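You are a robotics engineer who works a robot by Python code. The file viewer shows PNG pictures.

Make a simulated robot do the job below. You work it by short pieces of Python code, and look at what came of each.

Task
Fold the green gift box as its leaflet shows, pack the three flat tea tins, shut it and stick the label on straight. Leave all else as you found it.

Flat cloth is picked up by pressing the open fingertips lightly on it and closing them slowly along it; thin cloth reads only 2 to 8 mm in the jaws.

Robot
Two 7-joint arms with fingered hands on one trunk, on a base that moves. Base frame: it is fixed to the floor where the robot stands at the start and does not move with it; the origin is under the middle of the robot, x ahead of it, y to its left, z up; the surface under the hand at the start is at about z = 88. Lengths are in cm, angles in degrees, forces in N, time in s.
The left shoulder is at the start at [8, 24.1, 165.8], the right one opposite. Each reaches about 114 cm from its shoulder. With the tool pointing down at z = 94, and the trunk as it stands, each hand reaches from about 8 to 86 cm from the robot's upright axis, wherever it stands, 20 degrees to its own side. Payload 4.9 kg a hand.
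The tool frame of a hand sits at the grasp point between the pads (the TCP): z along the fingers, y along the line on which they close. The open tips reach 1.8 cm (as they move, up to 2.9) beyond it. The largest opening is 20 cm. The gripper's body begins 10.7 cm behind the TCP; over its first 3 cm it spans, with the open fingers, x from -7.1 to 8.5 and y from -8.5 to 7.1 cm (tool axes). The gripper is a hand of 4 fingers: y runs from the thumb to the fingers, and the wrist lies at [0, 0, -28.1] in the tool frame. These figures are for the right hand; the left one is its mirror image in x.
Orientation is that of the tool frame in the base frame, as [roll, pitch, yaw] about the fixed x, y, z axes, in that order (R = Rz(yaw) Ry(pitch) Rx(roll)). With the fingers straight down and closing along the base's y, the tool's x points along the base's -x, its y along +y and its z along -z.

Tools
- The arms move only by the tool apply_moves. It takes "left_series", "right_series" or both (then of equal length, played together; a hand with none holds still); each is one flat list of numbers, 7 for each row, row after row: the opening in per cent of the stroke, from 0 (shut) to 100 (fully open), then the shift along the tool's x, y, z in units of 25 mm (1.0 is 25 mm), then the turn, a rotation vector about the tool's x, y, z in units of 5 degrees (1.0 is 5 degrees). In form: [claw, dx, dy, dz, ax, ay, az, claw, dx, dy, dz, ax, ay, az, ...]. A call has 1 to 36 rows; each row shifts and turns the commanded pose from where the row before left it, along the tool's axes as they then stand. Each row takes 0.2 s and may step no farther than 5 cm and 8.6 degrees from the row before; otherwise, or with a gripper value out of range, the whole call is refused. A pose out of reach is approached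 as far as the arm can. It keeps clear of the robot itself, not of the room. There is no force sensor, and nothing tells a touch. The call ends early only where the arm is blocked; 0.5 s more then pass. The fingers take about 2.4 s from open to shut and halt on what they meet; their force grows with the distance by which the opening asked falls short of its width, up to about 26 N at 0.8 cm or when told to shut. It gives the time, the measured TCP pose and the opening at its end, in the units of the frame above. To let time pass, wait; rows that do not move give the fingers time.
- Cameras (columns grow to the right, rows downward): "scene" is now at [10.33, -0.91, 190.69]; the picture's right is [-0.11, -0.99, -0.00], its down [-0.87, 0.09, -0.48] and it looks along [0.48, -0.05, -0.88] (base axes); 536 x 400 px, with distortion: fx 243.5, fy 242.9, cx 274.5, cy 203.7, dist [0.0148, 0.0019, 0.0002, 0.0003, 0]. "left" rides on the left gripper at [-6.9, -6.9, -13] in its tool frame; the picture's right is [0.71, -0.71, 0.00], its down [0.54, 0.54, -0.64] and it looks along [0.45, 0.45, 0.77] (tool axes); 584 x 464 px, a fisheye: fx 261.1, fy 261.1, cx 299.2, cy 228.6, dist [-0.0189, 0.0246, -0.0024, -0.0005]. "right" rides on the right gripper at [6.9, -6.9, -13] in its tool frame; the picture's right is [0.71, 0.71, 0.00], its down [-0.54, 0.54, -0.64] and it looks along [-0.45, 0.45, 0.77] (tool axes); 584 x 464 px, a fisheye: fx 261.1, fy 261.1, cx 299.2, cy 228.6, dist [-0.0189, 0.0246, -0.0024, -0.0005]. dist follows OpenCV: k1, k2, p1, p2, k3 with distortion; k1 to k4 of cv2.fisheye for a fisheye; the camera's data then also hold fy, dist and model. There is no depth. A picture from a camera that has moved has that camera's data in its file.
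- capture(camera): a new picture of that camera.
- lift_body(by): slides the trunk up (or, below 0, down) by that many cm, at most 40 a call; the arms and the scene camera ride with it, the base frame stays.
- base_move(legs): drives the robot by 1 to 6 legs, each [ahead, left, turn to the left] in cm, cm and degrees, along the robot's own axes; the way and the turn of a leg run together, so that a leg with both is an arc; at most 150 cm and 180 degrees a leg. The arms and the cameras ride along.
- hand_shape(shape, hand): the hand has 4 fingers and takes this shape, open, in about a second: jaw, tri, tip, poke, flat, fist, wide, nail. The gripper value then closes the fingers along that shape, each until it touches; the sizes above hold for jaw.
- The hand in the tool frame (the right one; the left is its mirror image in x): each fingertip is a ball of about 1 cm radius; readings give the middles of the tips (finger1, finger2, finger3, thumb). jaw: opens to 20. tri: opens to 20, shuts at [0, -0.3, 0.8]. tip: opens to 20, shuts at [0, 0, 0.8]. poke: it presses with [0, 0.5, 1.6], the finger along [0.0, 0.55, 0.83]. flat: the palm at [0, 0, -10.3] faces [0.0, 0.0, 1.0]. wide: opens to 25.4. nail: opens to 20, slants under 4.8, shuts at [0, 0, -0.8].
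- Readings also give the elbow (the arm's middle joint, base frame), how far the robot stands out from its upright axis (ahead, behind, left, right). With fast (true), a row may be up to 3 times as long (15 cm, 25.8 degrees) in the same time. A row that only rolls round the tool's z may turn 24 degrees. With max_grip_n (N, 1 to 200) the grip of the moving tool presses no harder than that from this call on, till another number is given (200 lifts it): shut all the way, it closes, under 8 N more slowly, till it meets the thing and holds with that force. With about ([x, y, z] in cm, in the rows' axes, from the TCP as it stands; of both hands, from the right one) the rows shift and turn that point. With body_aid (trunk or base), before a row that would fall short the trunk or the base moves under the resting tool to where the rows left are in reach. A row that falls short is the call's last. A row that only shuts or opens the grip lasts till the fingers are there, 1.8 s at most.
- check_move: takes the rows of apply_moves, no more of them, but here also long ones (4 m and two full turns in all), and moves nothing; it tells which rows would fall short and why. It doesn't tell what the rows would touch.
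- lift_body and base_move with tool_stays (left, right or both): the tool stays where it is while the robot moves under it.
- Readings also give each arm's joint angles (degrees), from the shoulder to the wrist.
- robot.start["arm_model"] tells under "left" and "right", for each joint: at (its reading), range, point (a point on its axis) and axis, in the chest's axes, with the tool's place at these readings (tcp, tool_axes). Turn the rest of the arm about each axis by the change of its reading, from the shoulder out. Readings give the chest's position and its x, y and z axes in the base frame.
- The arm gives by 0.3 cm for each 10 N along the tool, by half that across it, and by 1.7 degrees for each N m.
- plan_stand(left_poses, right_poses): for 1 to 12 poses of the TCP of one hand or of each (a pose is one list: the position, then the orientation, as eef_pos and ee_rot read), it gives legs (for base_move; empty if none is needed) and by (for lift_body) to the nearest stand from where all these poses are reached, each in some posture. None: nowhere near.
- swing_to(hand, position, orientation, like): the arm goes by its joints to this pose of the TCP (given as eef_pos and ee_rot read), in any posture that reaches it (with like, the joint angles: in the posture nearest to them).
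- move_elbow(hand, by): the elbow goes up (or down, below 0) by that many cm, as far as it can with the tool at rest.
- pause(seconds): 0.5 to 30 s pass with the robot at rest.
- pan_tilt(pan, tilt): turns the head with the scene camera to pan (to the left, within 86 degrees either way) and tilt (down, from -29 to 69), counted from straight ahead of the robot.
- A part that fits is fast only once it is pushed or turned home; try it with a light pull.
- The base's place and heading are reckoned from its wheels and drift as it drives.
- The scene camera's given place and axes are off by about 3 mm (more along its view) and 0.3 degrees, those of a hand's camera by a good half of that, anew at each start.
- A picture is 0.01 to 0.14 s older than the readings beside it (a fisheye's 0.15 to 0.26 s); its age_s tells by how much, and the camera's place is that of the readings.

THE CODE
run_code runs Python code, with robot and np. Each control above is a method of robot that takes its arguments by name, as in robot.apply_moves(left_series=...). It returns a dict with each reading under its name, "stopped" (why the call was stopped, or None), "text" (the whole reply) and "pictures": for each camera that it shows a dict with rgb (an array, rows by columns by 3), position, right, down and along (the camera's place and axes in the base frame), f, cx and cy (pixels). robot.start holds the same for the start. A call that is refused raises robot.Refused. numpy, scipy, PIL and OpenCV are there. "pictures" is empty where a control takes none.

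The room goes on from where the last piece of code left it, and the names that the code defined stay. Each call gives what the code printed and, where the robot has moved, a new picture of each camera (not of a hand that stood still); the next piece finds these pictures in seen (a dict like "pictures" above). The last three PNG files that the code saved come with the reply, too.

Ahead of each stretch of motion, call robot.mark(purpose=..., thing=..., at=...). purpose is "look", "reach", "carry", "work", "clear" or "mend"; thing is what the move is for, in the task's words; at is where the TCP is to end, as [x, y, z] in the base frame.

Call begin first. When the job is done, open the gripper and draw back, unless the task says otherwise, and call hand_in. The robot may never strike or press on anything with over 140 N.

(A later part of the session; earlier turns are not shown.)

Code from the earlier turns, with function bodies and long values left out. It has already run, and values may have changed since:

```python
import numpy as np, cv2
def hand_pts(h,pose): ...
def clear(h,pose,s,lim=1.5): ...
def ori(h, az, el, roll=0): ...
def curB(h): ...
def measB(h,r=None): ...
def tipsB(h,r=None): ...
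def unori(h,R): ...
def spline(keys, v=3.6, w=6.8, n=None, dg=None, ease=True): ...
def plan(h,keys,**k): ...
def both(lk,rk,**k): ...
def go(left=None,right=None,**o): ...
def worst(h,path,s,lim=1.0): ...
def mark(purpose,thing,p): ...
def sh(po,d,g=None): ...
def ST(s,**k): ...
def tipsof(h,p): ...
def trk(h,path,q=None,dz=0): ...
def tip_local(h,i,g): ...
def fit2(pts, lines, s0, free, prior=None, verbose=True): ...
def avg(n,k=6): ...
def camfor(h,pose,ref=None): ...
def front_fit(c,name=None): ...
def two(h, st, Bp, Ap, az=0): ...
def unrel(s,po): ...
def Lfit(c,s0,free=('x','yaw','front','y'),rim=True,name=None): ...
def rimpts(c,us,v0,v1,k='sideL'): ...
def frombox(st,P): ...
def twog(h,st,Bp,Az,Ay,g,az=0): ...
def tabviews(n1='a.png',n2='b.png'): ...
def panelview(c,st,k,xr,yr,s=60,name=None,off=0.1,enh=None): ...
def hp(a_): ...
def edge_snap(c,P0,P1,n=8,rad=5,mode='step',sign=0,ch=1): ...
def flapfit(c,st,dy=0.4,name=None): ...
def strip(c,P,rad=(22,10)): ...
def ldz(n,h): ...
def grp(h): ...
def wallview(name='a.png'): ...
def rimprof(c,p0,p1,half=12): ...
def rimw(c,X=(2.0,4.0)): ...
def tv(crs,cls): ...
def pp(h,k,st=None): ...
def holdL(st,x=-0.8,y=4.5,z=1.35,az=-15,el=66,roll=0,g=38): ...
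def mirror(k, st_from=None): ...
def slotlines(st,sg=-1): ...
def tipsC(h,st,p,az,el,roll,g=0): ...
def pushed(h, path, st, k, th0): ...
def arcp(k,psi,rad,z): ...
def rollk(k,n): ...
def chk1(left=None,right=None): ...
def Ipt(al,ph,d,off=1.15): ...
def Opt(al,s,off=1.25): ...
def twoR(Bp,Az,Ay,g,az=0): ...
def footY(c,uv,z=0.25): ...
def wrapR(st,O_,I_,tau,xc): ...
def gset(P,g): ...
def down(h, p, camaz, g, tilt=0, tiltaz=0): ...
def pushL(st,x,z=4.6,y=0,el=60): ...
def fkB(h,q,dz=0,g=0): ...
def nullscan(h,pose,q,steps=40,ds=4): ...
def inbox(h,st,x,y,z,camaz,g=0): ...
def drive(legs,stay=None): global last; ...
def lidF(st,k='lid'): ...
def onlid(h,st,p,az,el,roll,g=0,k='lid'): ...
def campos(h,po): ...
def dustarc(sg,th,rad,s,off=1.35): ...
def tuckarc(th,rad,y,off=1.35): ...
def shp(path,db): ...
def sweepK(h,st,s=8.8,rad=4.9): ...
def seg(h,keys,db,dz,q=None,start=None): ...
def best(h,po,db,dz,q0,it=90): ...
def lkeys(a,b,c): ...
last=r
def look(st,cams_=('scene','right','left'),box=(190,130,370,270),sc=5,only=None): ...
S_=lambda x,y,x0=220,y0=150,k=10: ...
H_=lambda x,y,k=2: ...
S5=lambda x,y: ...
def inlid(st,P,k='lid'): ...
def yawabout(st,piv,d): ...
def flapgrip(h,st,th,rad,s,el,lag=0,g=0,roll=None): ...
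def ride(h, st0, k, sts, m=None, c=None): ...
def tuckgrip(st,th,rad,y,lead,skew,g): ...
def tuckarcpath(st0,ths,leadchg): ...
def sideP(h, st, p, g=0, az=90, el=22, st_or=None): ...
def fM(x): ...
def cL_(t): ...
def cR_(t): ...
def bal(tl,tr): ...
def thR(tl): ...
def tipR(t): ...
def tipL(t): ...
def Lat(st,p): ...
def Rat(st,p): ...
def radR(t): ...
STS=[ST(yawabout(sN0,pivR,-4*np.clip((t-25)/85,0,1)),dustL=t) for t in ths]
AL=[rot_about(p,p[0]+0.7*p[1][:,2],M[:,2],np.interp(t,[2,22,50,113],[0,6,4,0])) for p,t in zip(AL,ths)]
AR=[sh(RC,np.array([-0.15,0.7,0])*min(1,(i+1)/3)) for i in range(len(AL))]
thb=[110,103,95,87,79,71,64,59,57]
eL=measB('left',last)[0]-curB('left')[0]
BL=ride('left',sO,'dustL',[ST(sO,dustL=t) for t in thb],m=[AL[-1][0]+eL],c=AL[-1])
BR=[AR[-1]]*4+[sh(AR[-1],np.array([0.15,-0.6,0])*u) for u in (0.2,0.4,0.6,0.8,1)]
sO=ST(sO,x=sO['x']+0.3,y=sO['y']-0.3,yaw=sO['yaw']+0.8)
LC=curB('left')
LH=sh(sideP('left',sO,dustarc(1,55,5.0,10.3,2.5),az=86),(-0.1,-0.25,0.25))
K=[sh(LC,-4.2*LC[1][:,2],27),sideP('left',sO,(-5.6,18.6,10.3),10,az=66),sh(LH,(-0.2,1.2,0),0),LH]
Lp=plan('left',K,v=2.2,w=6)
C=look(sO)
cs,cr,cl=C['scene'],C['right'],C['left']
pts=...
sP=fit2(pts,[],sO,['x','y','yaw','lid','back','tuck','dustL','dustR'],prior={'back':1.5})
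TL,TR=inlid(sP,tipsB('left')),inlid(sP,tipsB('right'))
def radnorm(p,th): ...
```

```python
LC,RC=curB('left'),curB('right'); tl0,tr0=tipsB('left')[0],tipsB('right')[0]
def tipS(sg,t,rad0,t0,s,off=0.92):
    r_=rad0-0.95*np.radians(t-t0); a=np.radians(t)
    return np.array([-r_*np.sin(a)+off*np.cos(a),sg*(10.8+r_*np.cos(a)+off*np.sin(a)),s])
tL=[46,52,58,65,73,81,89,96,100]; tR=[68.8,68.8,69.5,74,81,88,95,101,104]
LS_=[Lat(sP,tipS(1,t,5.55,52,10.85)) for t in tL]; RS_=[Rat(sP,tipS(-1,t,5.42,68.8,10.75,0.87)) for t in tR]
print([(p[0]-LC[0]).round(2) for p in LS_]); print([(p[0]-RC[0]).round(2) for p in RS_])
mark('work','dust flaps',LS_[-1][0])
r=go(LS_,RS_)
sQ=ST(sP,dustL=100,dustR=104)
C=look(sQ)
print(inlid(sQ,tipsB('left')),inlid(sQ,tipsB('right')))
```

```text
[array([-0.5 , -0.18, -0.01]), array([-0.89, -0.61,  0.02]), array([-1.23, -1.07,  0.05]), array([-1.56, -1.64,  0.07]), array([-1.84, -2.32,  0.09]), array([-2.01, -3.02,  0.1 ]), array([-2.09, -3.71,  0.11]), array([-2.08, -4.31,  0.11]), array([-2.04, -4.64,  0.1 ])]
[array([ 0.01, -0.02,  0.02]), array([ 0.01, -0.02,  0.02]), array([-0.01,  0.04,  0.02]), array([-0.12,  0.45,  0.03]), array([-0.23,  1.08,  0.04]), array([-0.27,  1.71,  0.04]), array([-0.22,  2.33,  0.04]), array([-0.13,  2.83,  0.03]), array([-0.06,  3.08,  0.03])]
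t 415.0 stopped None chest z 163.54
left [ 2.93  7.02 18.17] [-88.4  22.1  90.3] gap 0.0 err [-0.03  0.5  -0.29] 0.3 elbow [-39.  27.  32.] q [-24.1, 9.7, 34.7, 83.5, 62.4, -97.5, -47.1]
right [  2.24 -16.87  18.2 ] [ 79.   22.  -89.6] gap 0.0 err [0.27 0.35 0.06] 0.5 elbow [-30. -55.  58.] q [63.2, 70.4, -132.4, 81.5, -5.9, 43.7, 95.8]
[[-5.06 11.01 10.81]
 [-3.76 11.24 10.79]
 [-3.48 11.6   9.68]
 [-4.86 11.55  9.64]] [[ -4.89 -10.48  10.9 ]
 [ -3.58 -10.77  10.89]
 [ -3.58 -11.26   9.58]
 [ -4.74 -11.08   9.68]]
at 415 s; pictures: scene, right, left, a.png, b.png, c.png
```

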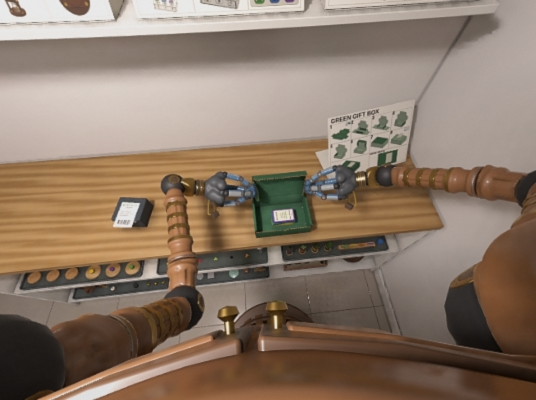

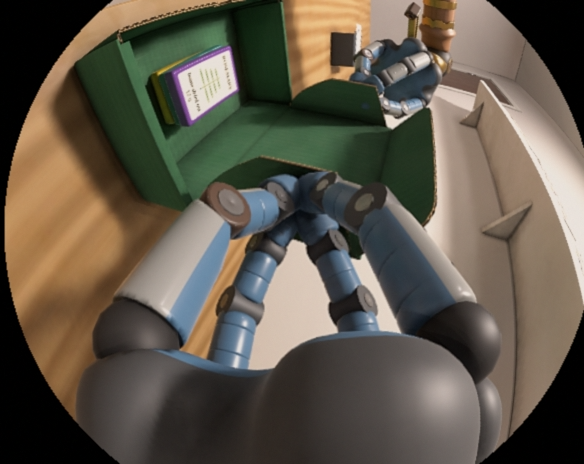

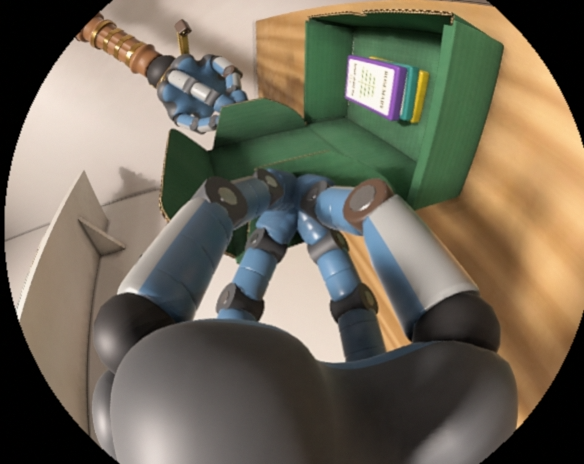

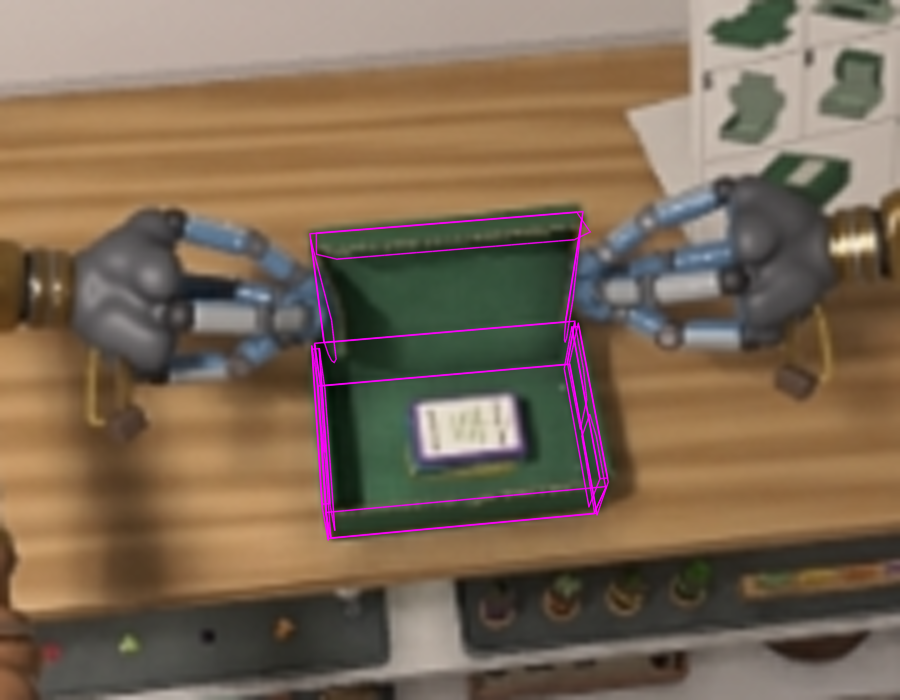

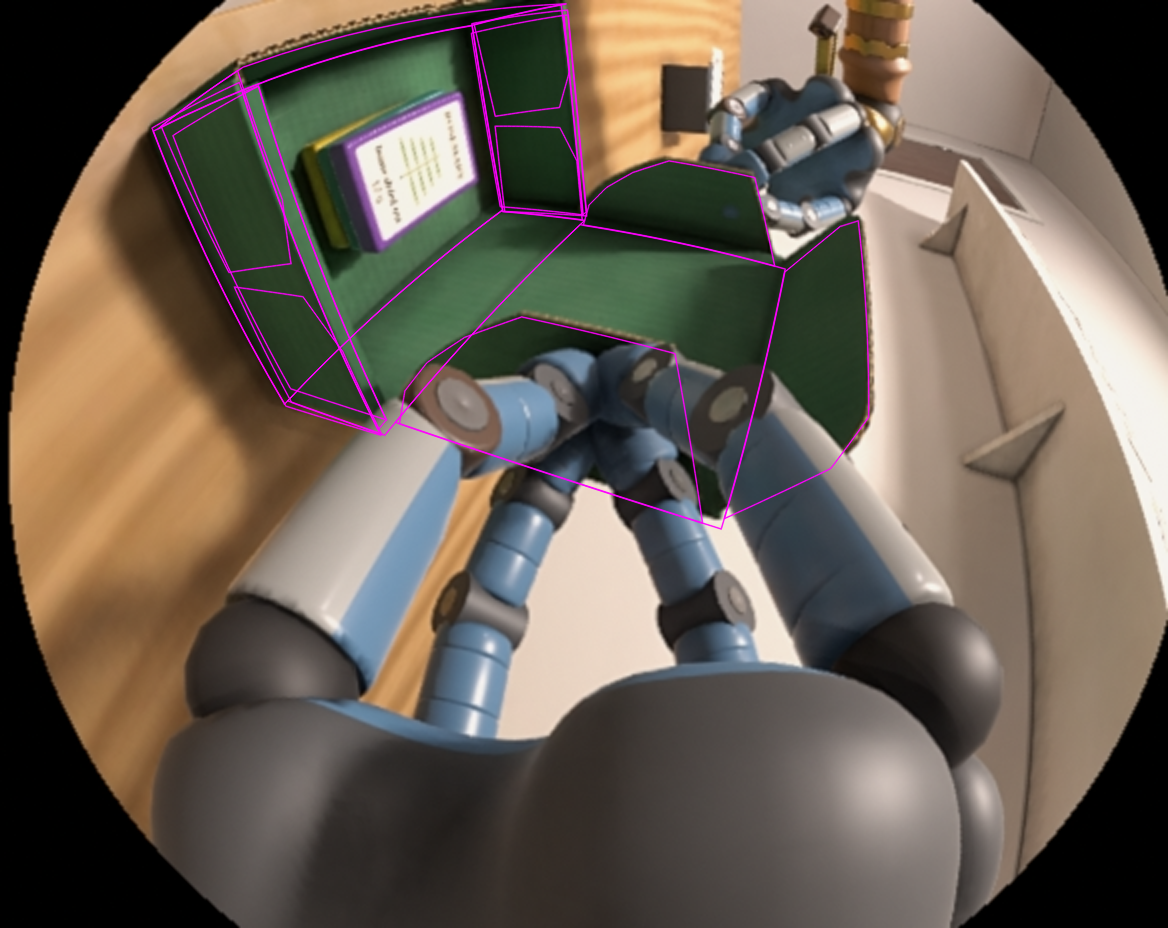

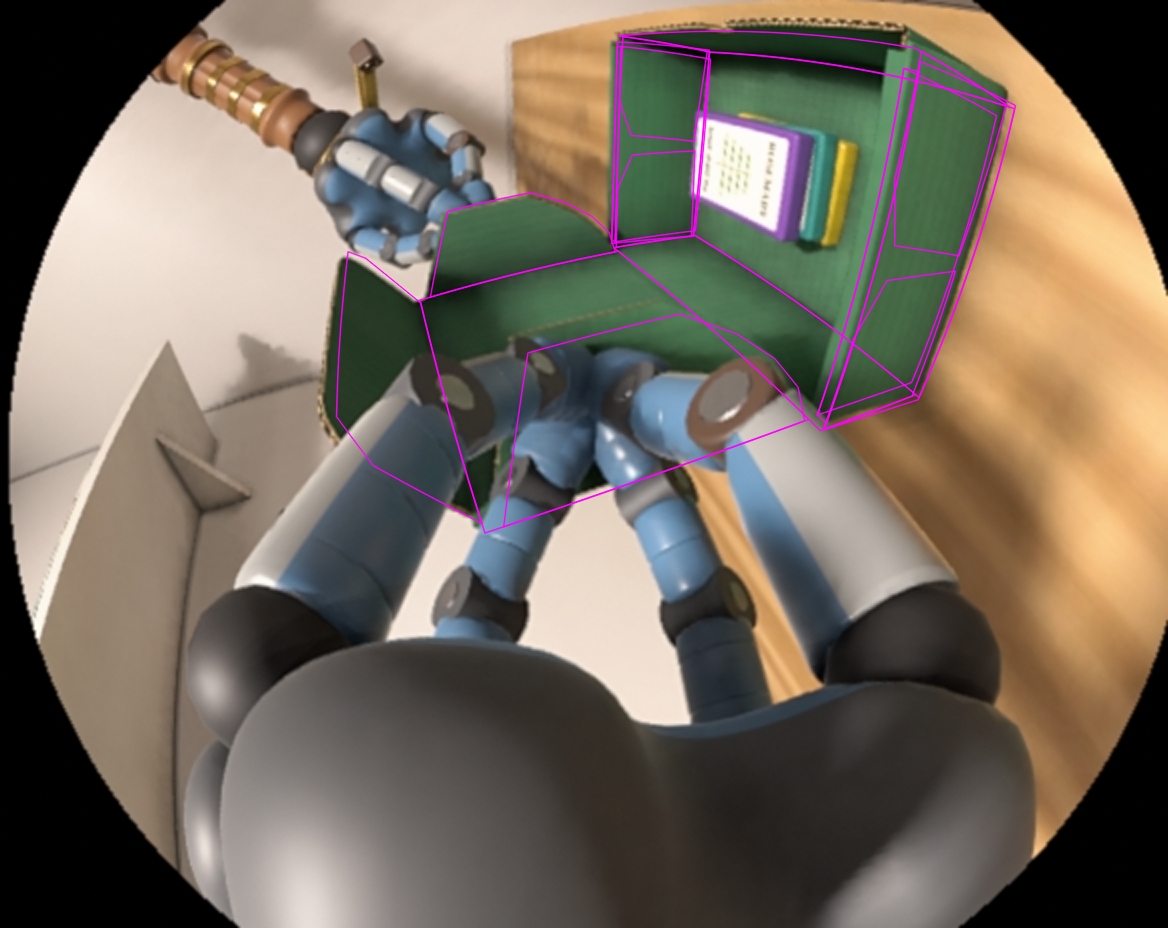

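```python
LC,RC=curB('left'),curB('right')
def lowerpath(st,lids,dz=0.0):
    out={}
    for h,cur in(('left',curB('left')),('right',curB('right'))):
        T=tipsB(h); p0=0.35*T[0]+0.65*T[1]; loc=inlid(st,p0); P=[]
        for i,l in enumerate(lids):
            M,o=lidF(ST(st,lid=l)); P.append(sh(cur,o+M@loc-p0+[0,0,dz*min(1,(i+1)/3)]))
        out[h]=P
    return out['left'],out['right']
lids=[1,4,8,13,18,23,28,32,36,40,44,48,52,55]
LL,RL=lowerpath(sQ,lids,-0.1)
for i in(8,10,11,12,13): print(lids[i],{k:v for k,v in clear('left',LL[i],ST(sQ,lid=lids[i]),1.5).items() if 'rim' in k or 'tuck' in k},{k:v for k,v in clear('right',RL[i],ST(sQ,lid=lids[i]),1.5).items() if 'rim' in k or 'tuck' in k})
print(chk1(LL,RL))
mark('work','lid of the gift box',LL[-1][0])
r=go(LL[:8],RL[:8])
C=look(ST(sQ,lid=32))
```

```text
36 {} {}
44 {} {}
48 {} {}
52 {} {}
55 {'rimL': (1.15, 54)} {'rimR': (0.98, 54)}
every row is in reach
t 417.1 stopped None chest z 163.58
left [-2.44  7.14 14.34] [-88.4  22.1  90.3] gap 0.0 err [ 0.15  0.46 -0.37] 0.3 elbow [-44.  29.  31.] q [-26.2, 2.0, 33.3, 85.9, 66.6, -92.9, -49.4]
right [ -3.41 -16.69  14.53] [ 79.   22.  -89.6] gap 0.0 err [0.24 0.35 0.05] 0.5 elbow [-34. -56.  56.] q [67.8, 67.5, -136.4, 84.0, -7.6, 41.9, 91.8]
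at 417 s; pictures: scene, right, left, a.png, b.png, c.png
```

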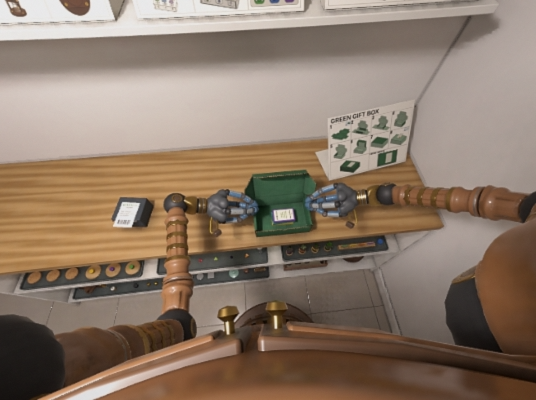

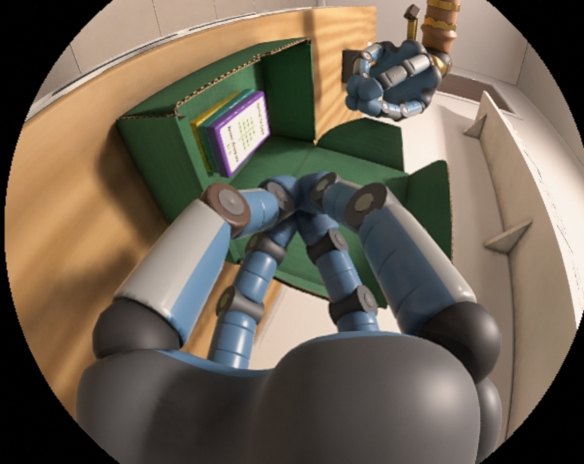

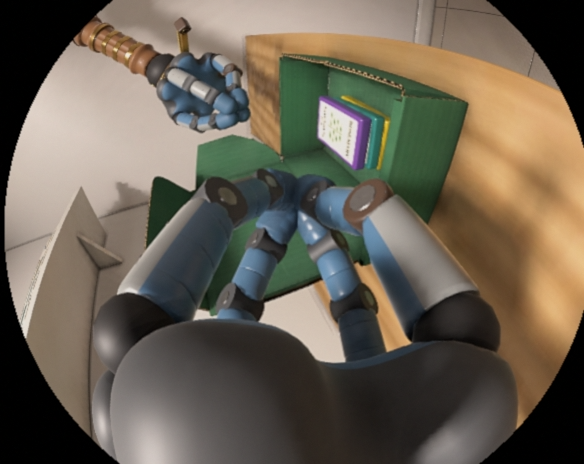

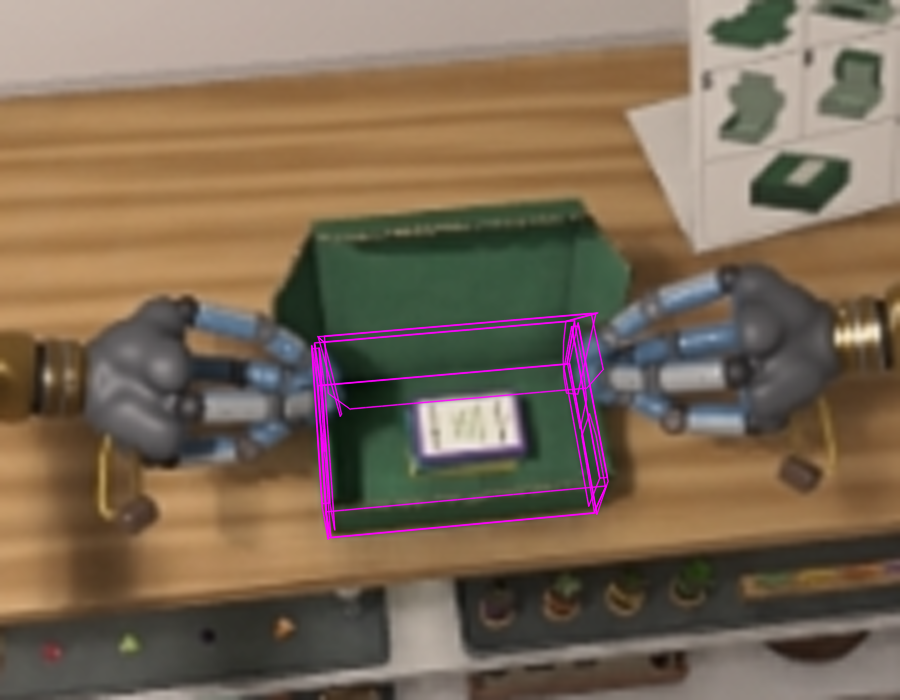

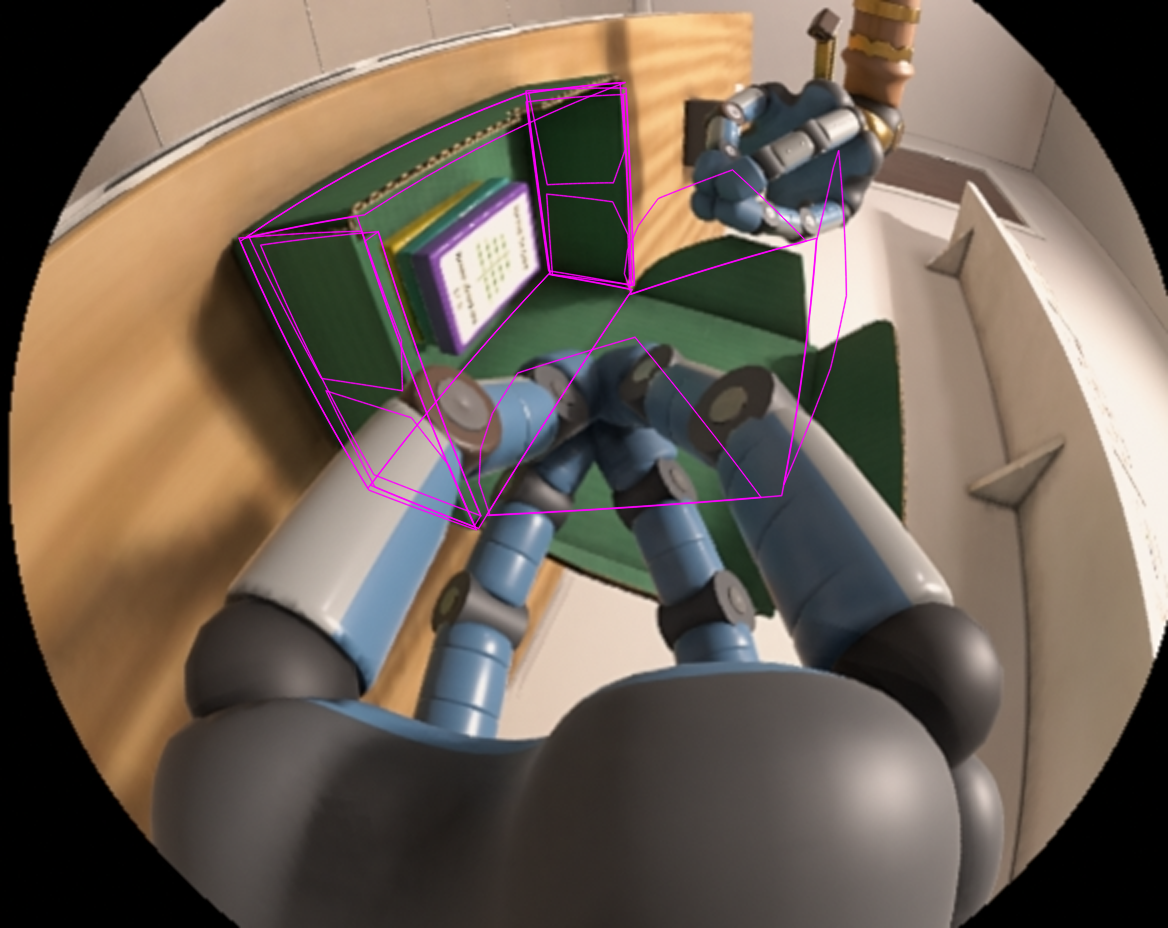

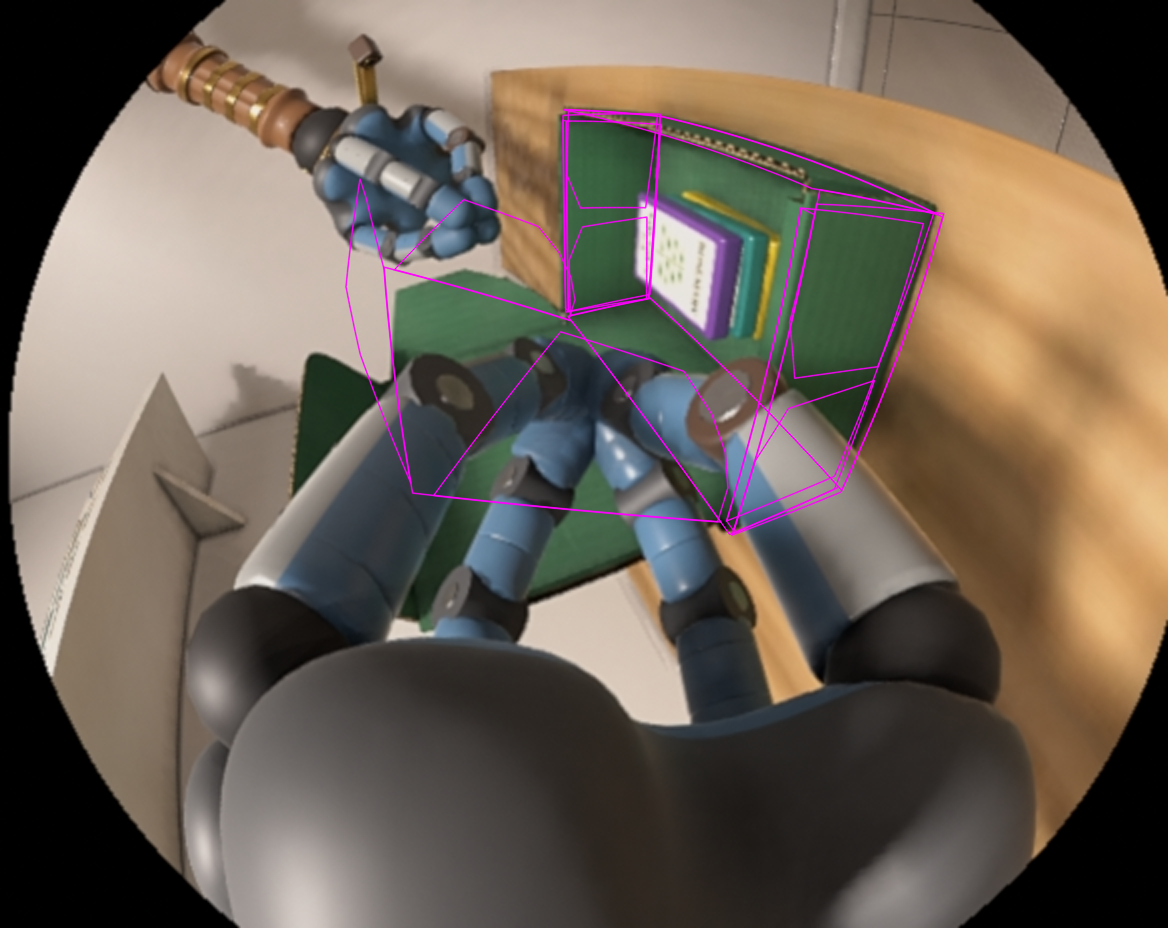

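```python
sR=ST(sP,dustL=52,dustR=60,lid=-2.5)
def wrapP(h,st,front,g=30,az=105,el=27,st_rot=None):
    # open hand round the lid's corner; 'front' = place of the upper front fingertip in the lid frame
    sg=1 if h=='left' else -1; M,o=lidF(st); Mr=lidF(st_rot or st)[0]; R=Mr@ori(h,-sg*az,el,90*sg)
    return [o+M@(np.array(front,float)*[1,sg,1])-R@tip_local(h,0,g),R,g]
for h in('left','right'):
    P=wrapP(h,sR,(-4.5,10.75,11)); print(h,inlid(sR,tipsof(h,P)).tolist(),unori(h,P[1]))
    for l in(0,30,45,52,56,60):
        st=ST(sR,lid=l,dustL=102,dustR=102); P=wrapP(h,st,(-4.5,10.75,11)); C_,r_=hand_pts(h,P)
        print('  ',l,{k:v for k,v in clear(h,P,st,1.5).items() if not k.startswith(('ear','in'))},round((C_[:,2]-r_).min(),1),unori(h,P[1]).round(0))
def appr(h,t0):
    return [wrapP(h,sR,(-6.5,16.8,9.6),14,az=94,el=24),wrapP(h,sR,(-4.2,17.2,10.8),30,az=100),wrapP(h,sR,tipS(1,t0,4.7,t0,11,1.6),az=101)]
KL,KR=appr('left',52),appr('right',60)
Lp,Rp=both(KL,KR,v=2.0); print(len(Lp),worst('left',Lp,sR,2),worst('right',Rp,sR,2))
fin={h:[wrapP(h,ST(sR,lid=l),(-4.5,10.75,11)) for l in range(-2,57,6)] for h in('left','right')}
for h,P in(('left',Lp),('right',Rp)):
    Q,E,err,mg=trk(h,P+spline([P[-1],fin[h][0]])+fin[h]); print(Q[::4].round(0),Q[-1].round(0),E[-1].round(0),err,mg)
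print(chk1(Lp+spline([Lp[-1],fin['left'][0]],n=4)+fin['left'],Rp+spline([Rp[-1],fin['right'][0]],n=4)+fin['right']))
```

```text
left [[-4.5, 10.75, 11.0], [0.96, 9.29, 11.0], [1.63, 11.77, 5.96], [-3.84, 13.23, 5.96]] [-109.5   25.3   83.7]
   0 {'lid': (-0.12, 27), 'dustL': (-0.19, 41)} 11.9 [-108.   26.   86.]
   30 {'lid': (-0.12, 27), 'dustL': (-0.19, 41)} 9.5 [-92.  31. 120.]
   45 {'lid': (-0.12, 27), 'dustL': (-0.19, 41), 'sideL': (1.18, 55), 'rimL': (1.18, 55)} 7.7 [-83.  30. 138.]
   52 {'lid': (-0.12, 27), 'dustL': (-0.19, 41), 'sideL': (0.57, 55), 'rimL': (0.57, 55)} 6.8 [-79.  28. 145.]
   56 {'lid': (-0.12, 27), 'dustL': (-0.19, 41), 'sideL': (0.34, 55), 'rimL': (0.34, 55)} 6.3 [-77.  27. 150.]
   60 {'lid': (-0.12, 27), 'dustL': (-0.19, 41), 'sideL': (0.25, 55), 'rimL': (0.25, 55)} 5.8 [-75.  26. 154.]
right [[-4.5, -10.75, 11.0], [0.96, -9.29, 11.0], [1.63, -11.77, 5.96], [-3.84, -13.23, 5.96]] [106.   25.3 -83.7]
   0 {'lid': (-0.12, 27), 'dustR': (-0.19, 13)} 11.9 [105.  26. -86.]
   30 {'lid': (-0.12, 27), 'dustR': (-0.19, 13)} 9.5 [  88.   31. -120.]
   45 {'lid': (-0.12, 27), 'dustR': (-0.19, 13), 'sideR': (1.18, 55), 'rimR': (1.18, 55)} 7.7 [  80.   30. -138.]
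   52 {'lid': (-0.12, 27), 'dustR': (-0.19, 13), 'sideR': (0.57, 55), 'rimR': (0.57, 55)} 6.8 [  76.   28. -145.]
   56 {'lid': (-0.12, 27), 'dustR': (-0.19, 13), 'sideR': (0.34, 55), 'rimR': (0.34, 55)} 6.3 [  74.   27. -150.]
   60 {'lid': (-0.12, 27), 'dustR': (-0.19, 13), 'sideR': (0.25, 55), 'rimR': (0.25, 55)} 5.8 [  72.   26. -154.]
9 {'dustL': (0.26, 27, 3)} {'dustR': (0.4, 27, 2)}
[[ -26.    2.   33.   86.   67.  -93.  -49.]
 [ -17.   15.   36.   75.   56. -109.  -52.]
 [  -9.   29.   31.   55.   42. -113.  -61.]
 [ -14.   29.   30.   56.   44. -112.  -61.]
 [ -21.   14.   31.   78.   52. -103.  -73.]
 [ -26.    2.   30.   88.   60.  -86.  -92.]] [-27.  -1.  30.  89.  62. -82. -98.] [-47.  30.  31.] 7.582001560593583e-07 0.9871053348889518
[[  68.   68. -136.   84.   -8.   42.   92.]
 [  57.   70. -135.   65.   -7.   64.   97.]
 [  42.   68. -133.   42.   -8.   80.   97.]
 [  39.   69. -132.   48.   -9.   76.   97.]
 [  54.   72. -132.   72.  -16.   52.   79.]
 [  67.   65. -131.   83.  -25.   39.   58.]] [  71.   63. -130.   84.  -27.   37.   52.] [-36. -55.  53.] 2.594365291670133e-06 10.599999999999994
every row is in reach
at 417 s; pictures: scene
```

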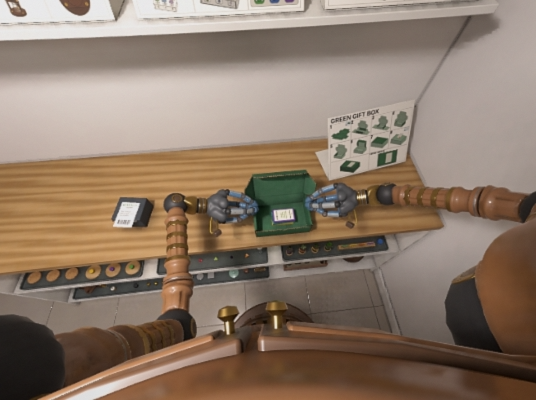

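```python
EO={h:measB(h,last)[0]-curB(h)[0] for h in('left','right')}; EO['left']=np.array([0.12,0.35,-0.3]); print(EO)
def cm(h,P): return [sh(p,-EO[h]) for p in P]
def appr(h,t0):
    return [wrapP(h,sR,(-8.3,16.6,9.6),4,az=91,el=24),wrapP(h,sR,(-5.0,18.4,10.6),24,az=98),wrapP(h,sR,tipS(1,t0,4.7,t0,11,1.7),az=101)]
KL,KR=appr('left',52),appr('right',60)
Lp,Rp=both(cm('left',KL),cm('right',KR),v=2.2); print(len(Lp),worst('left',[sh(p,EO['left']) for p in Lp],sR,2),worst('right',[sh(p,EO['right']) for p in Rp],sR,2))
mark('mend','lid of the gift box',KL[-1][0])
r=go(Lp+[Lp[-1]]*2,Rp+[Rp[-1]]*2)
C=look(sR)
print(inlid(sR,tipsB('left')),inlid(sR,tipsB('right')))
```

```text
{'left': array([ 0.12,  0.35, -0.3 ]), 'right': array([0.23634062, 0.34975241, 0.05037475])}
9 {'dustL': (0.62, 41, 8)} {'dustR': (0.62, 13, 8)}
t 419.5 stopped None chest z 163.52
left [ 7.96 11.02 16.22] [-105.3   25.8   84. ] gap 6.07 err [ 0.09  0.24 -0.16] 0.4 elbow [-25.  26.  38.] q [-11.4, 29.4, 33.2, 56.8, 41.8, -113.2, -61.0]
right [  6.63 -21.77  16.18] [101.7  25.9 -83.3] gap 6.03 err [ 0.41 -0.09  0.09] 0.7 elbow [-20. -46.  56.] q [44.5, 67.1, -126.4, 46.6, -16.2, 76.9, 101.2]
[[-2.59 14.97 11.15]
 [ 2.85 13.75 11.13]
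 [ 3.39 16.42  6.09]
 [-2.16 17.43  6.12]] [[ -3.   -15.05  11.04]
 [  2.47 -14.    11.02]
 [  2.84 -16.56   6.12]
 [ -2.55 -17.48   6.09]]
at 420 s; pictures: scene, right, left, a.png, b.png, c.png
```

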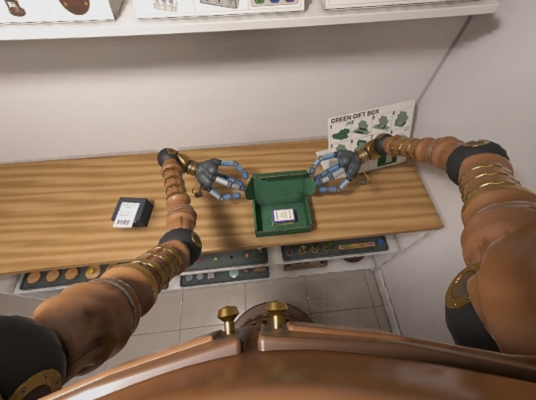

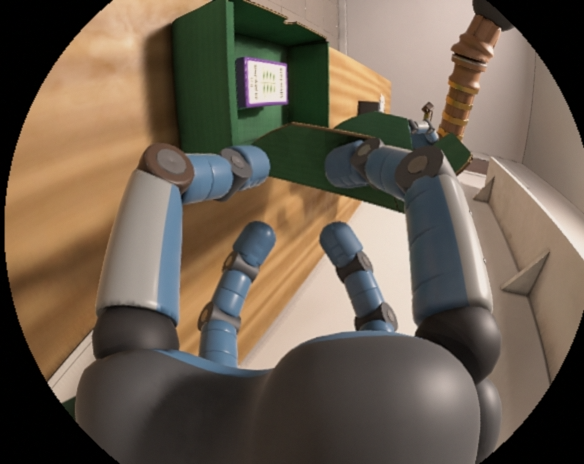

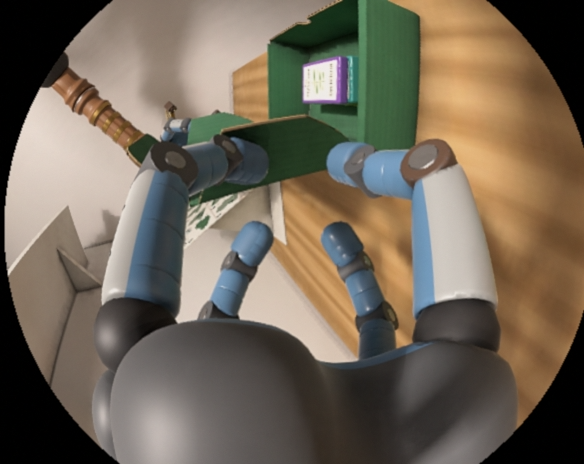

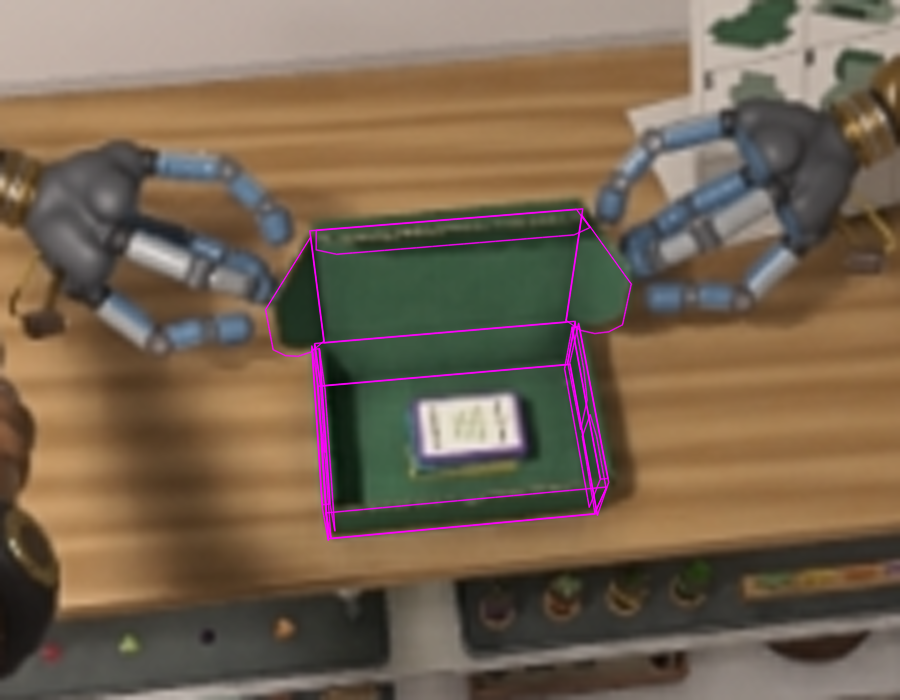

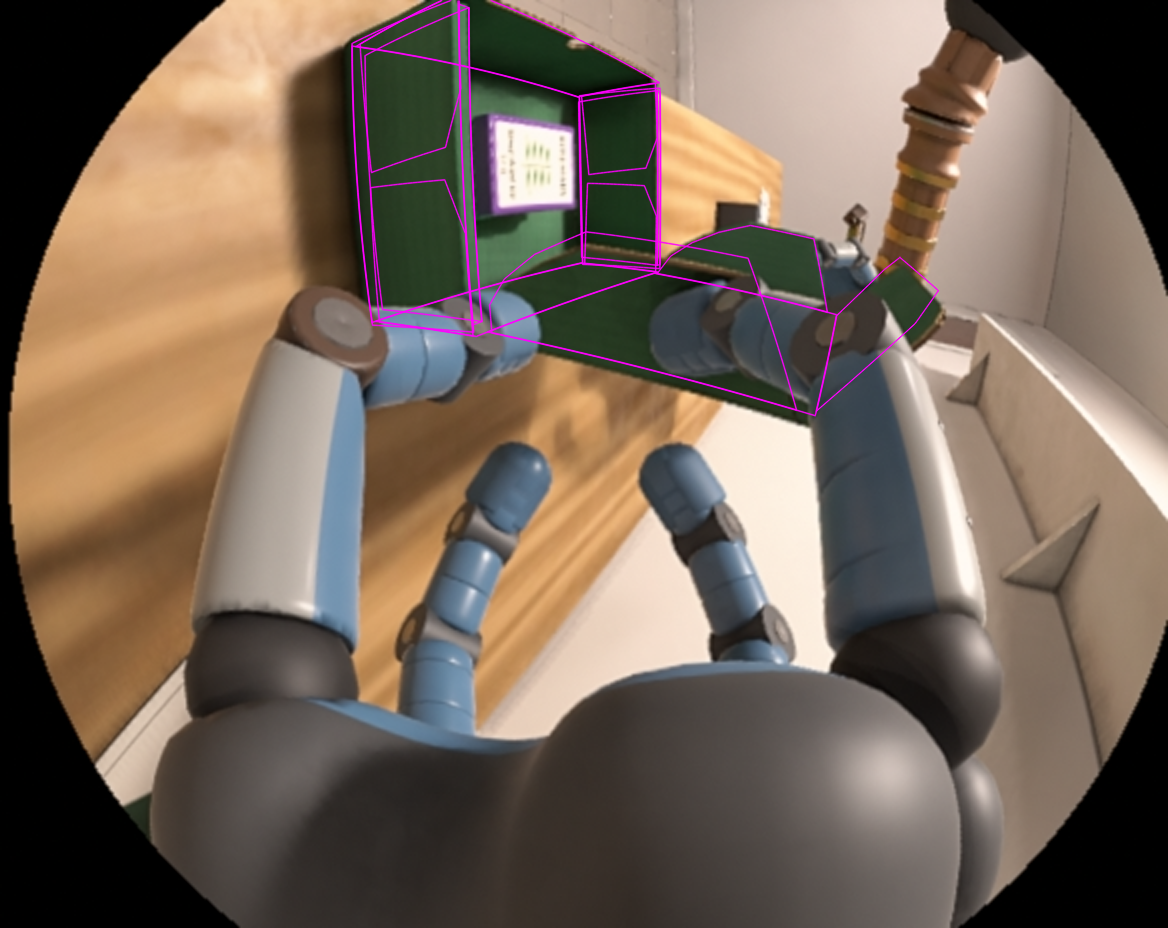

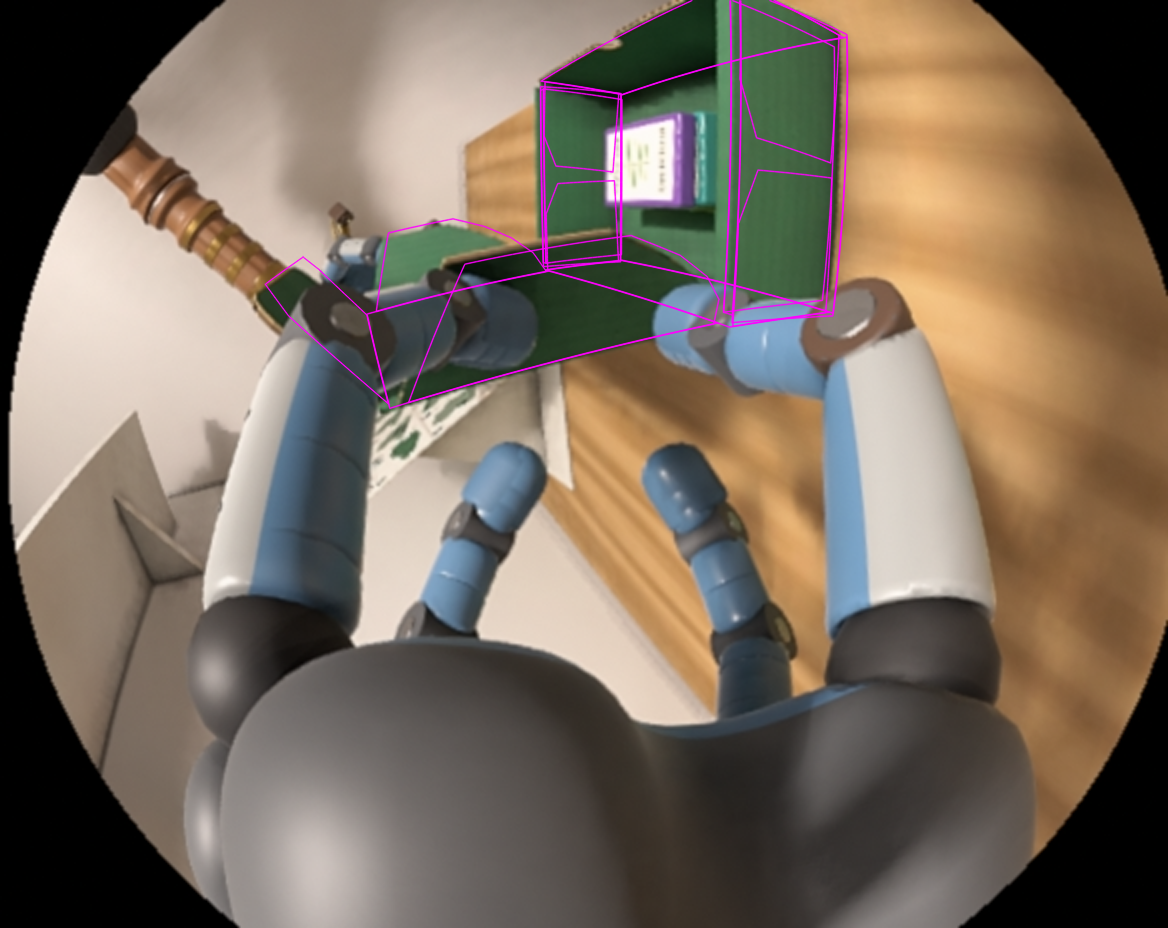

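```python
sR=ST(sR,lid=-4); EO={'left':np.array([0.1,0.3,-0.22]),'right':np.array([0.35,0.1,0.08])}
def sq(h,t0):
    ts=np.linspace(t0+1,101,7); return [wrapP(h,sR,tipS(1,t,4.75,t0,11),az=101+4*(t-t0)/(101-t0)) for t in ts]
lids=[-4,-2,1,5,9,13,17,21,25,29,33,37,41,45,49,52,54]
def lowP(h): return [wrapP(h,ST(sR,lid=l),(-4.5,10.75,11)) for l in lids]
LW=cm('left',sq('left',53)+lowP('left')); RWp=cm('right',sq('right',58)+lowP('right'))
print(chk1(LW,RWp))
mark('work','lid of the gift box',LW[-1][0])
n1=7+8
r=go(LW[:n1],RWp[:n1])
sS=ST(sR,lid=lids[7],dustL=102,dustR=102)
C=look(sS)
print(inlid(sS,tipsB('left')),inlid(sS,tipsB('right')))
```

```text
every row is in reach
t 423.0 stopped None chest z 163.48
left [ 2.5   6.66 15.35] [-97.3  30.4 110.3] gap 5.99 err [ 0.01  0.17 -0.25] 0.6 elbow [-36.  26.  33.] q [-22.0, 14.4, 32.0, 78.8, 51.3, -104.0, -72.6]
right [  1.85 -16.84  15.45] [  93.4   30.1 -109.8] gap 5.98 err [0.33 0.36 0.15] 0.3 elbow [-26. -52.  57.] q [57.1, 68.6, -126.8, 73.4, -25.8, 53.5, 85.7]
[[-4.58 10.57 10.89]
 [ 0.84  9.04 10.99]
 [ 1.59 11.67  5.96]
 [-3.85 13.1   5.98]] [[ -4.48 -10.51  11.05]
 [  1.01  -8.85  11.1 ]
 [  1.47 -11.56   6.15]
 [ -3.83 -12.89   6.09]]
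at 423 s; pictures: scene, right, left, a.png, b.png, c.png
```

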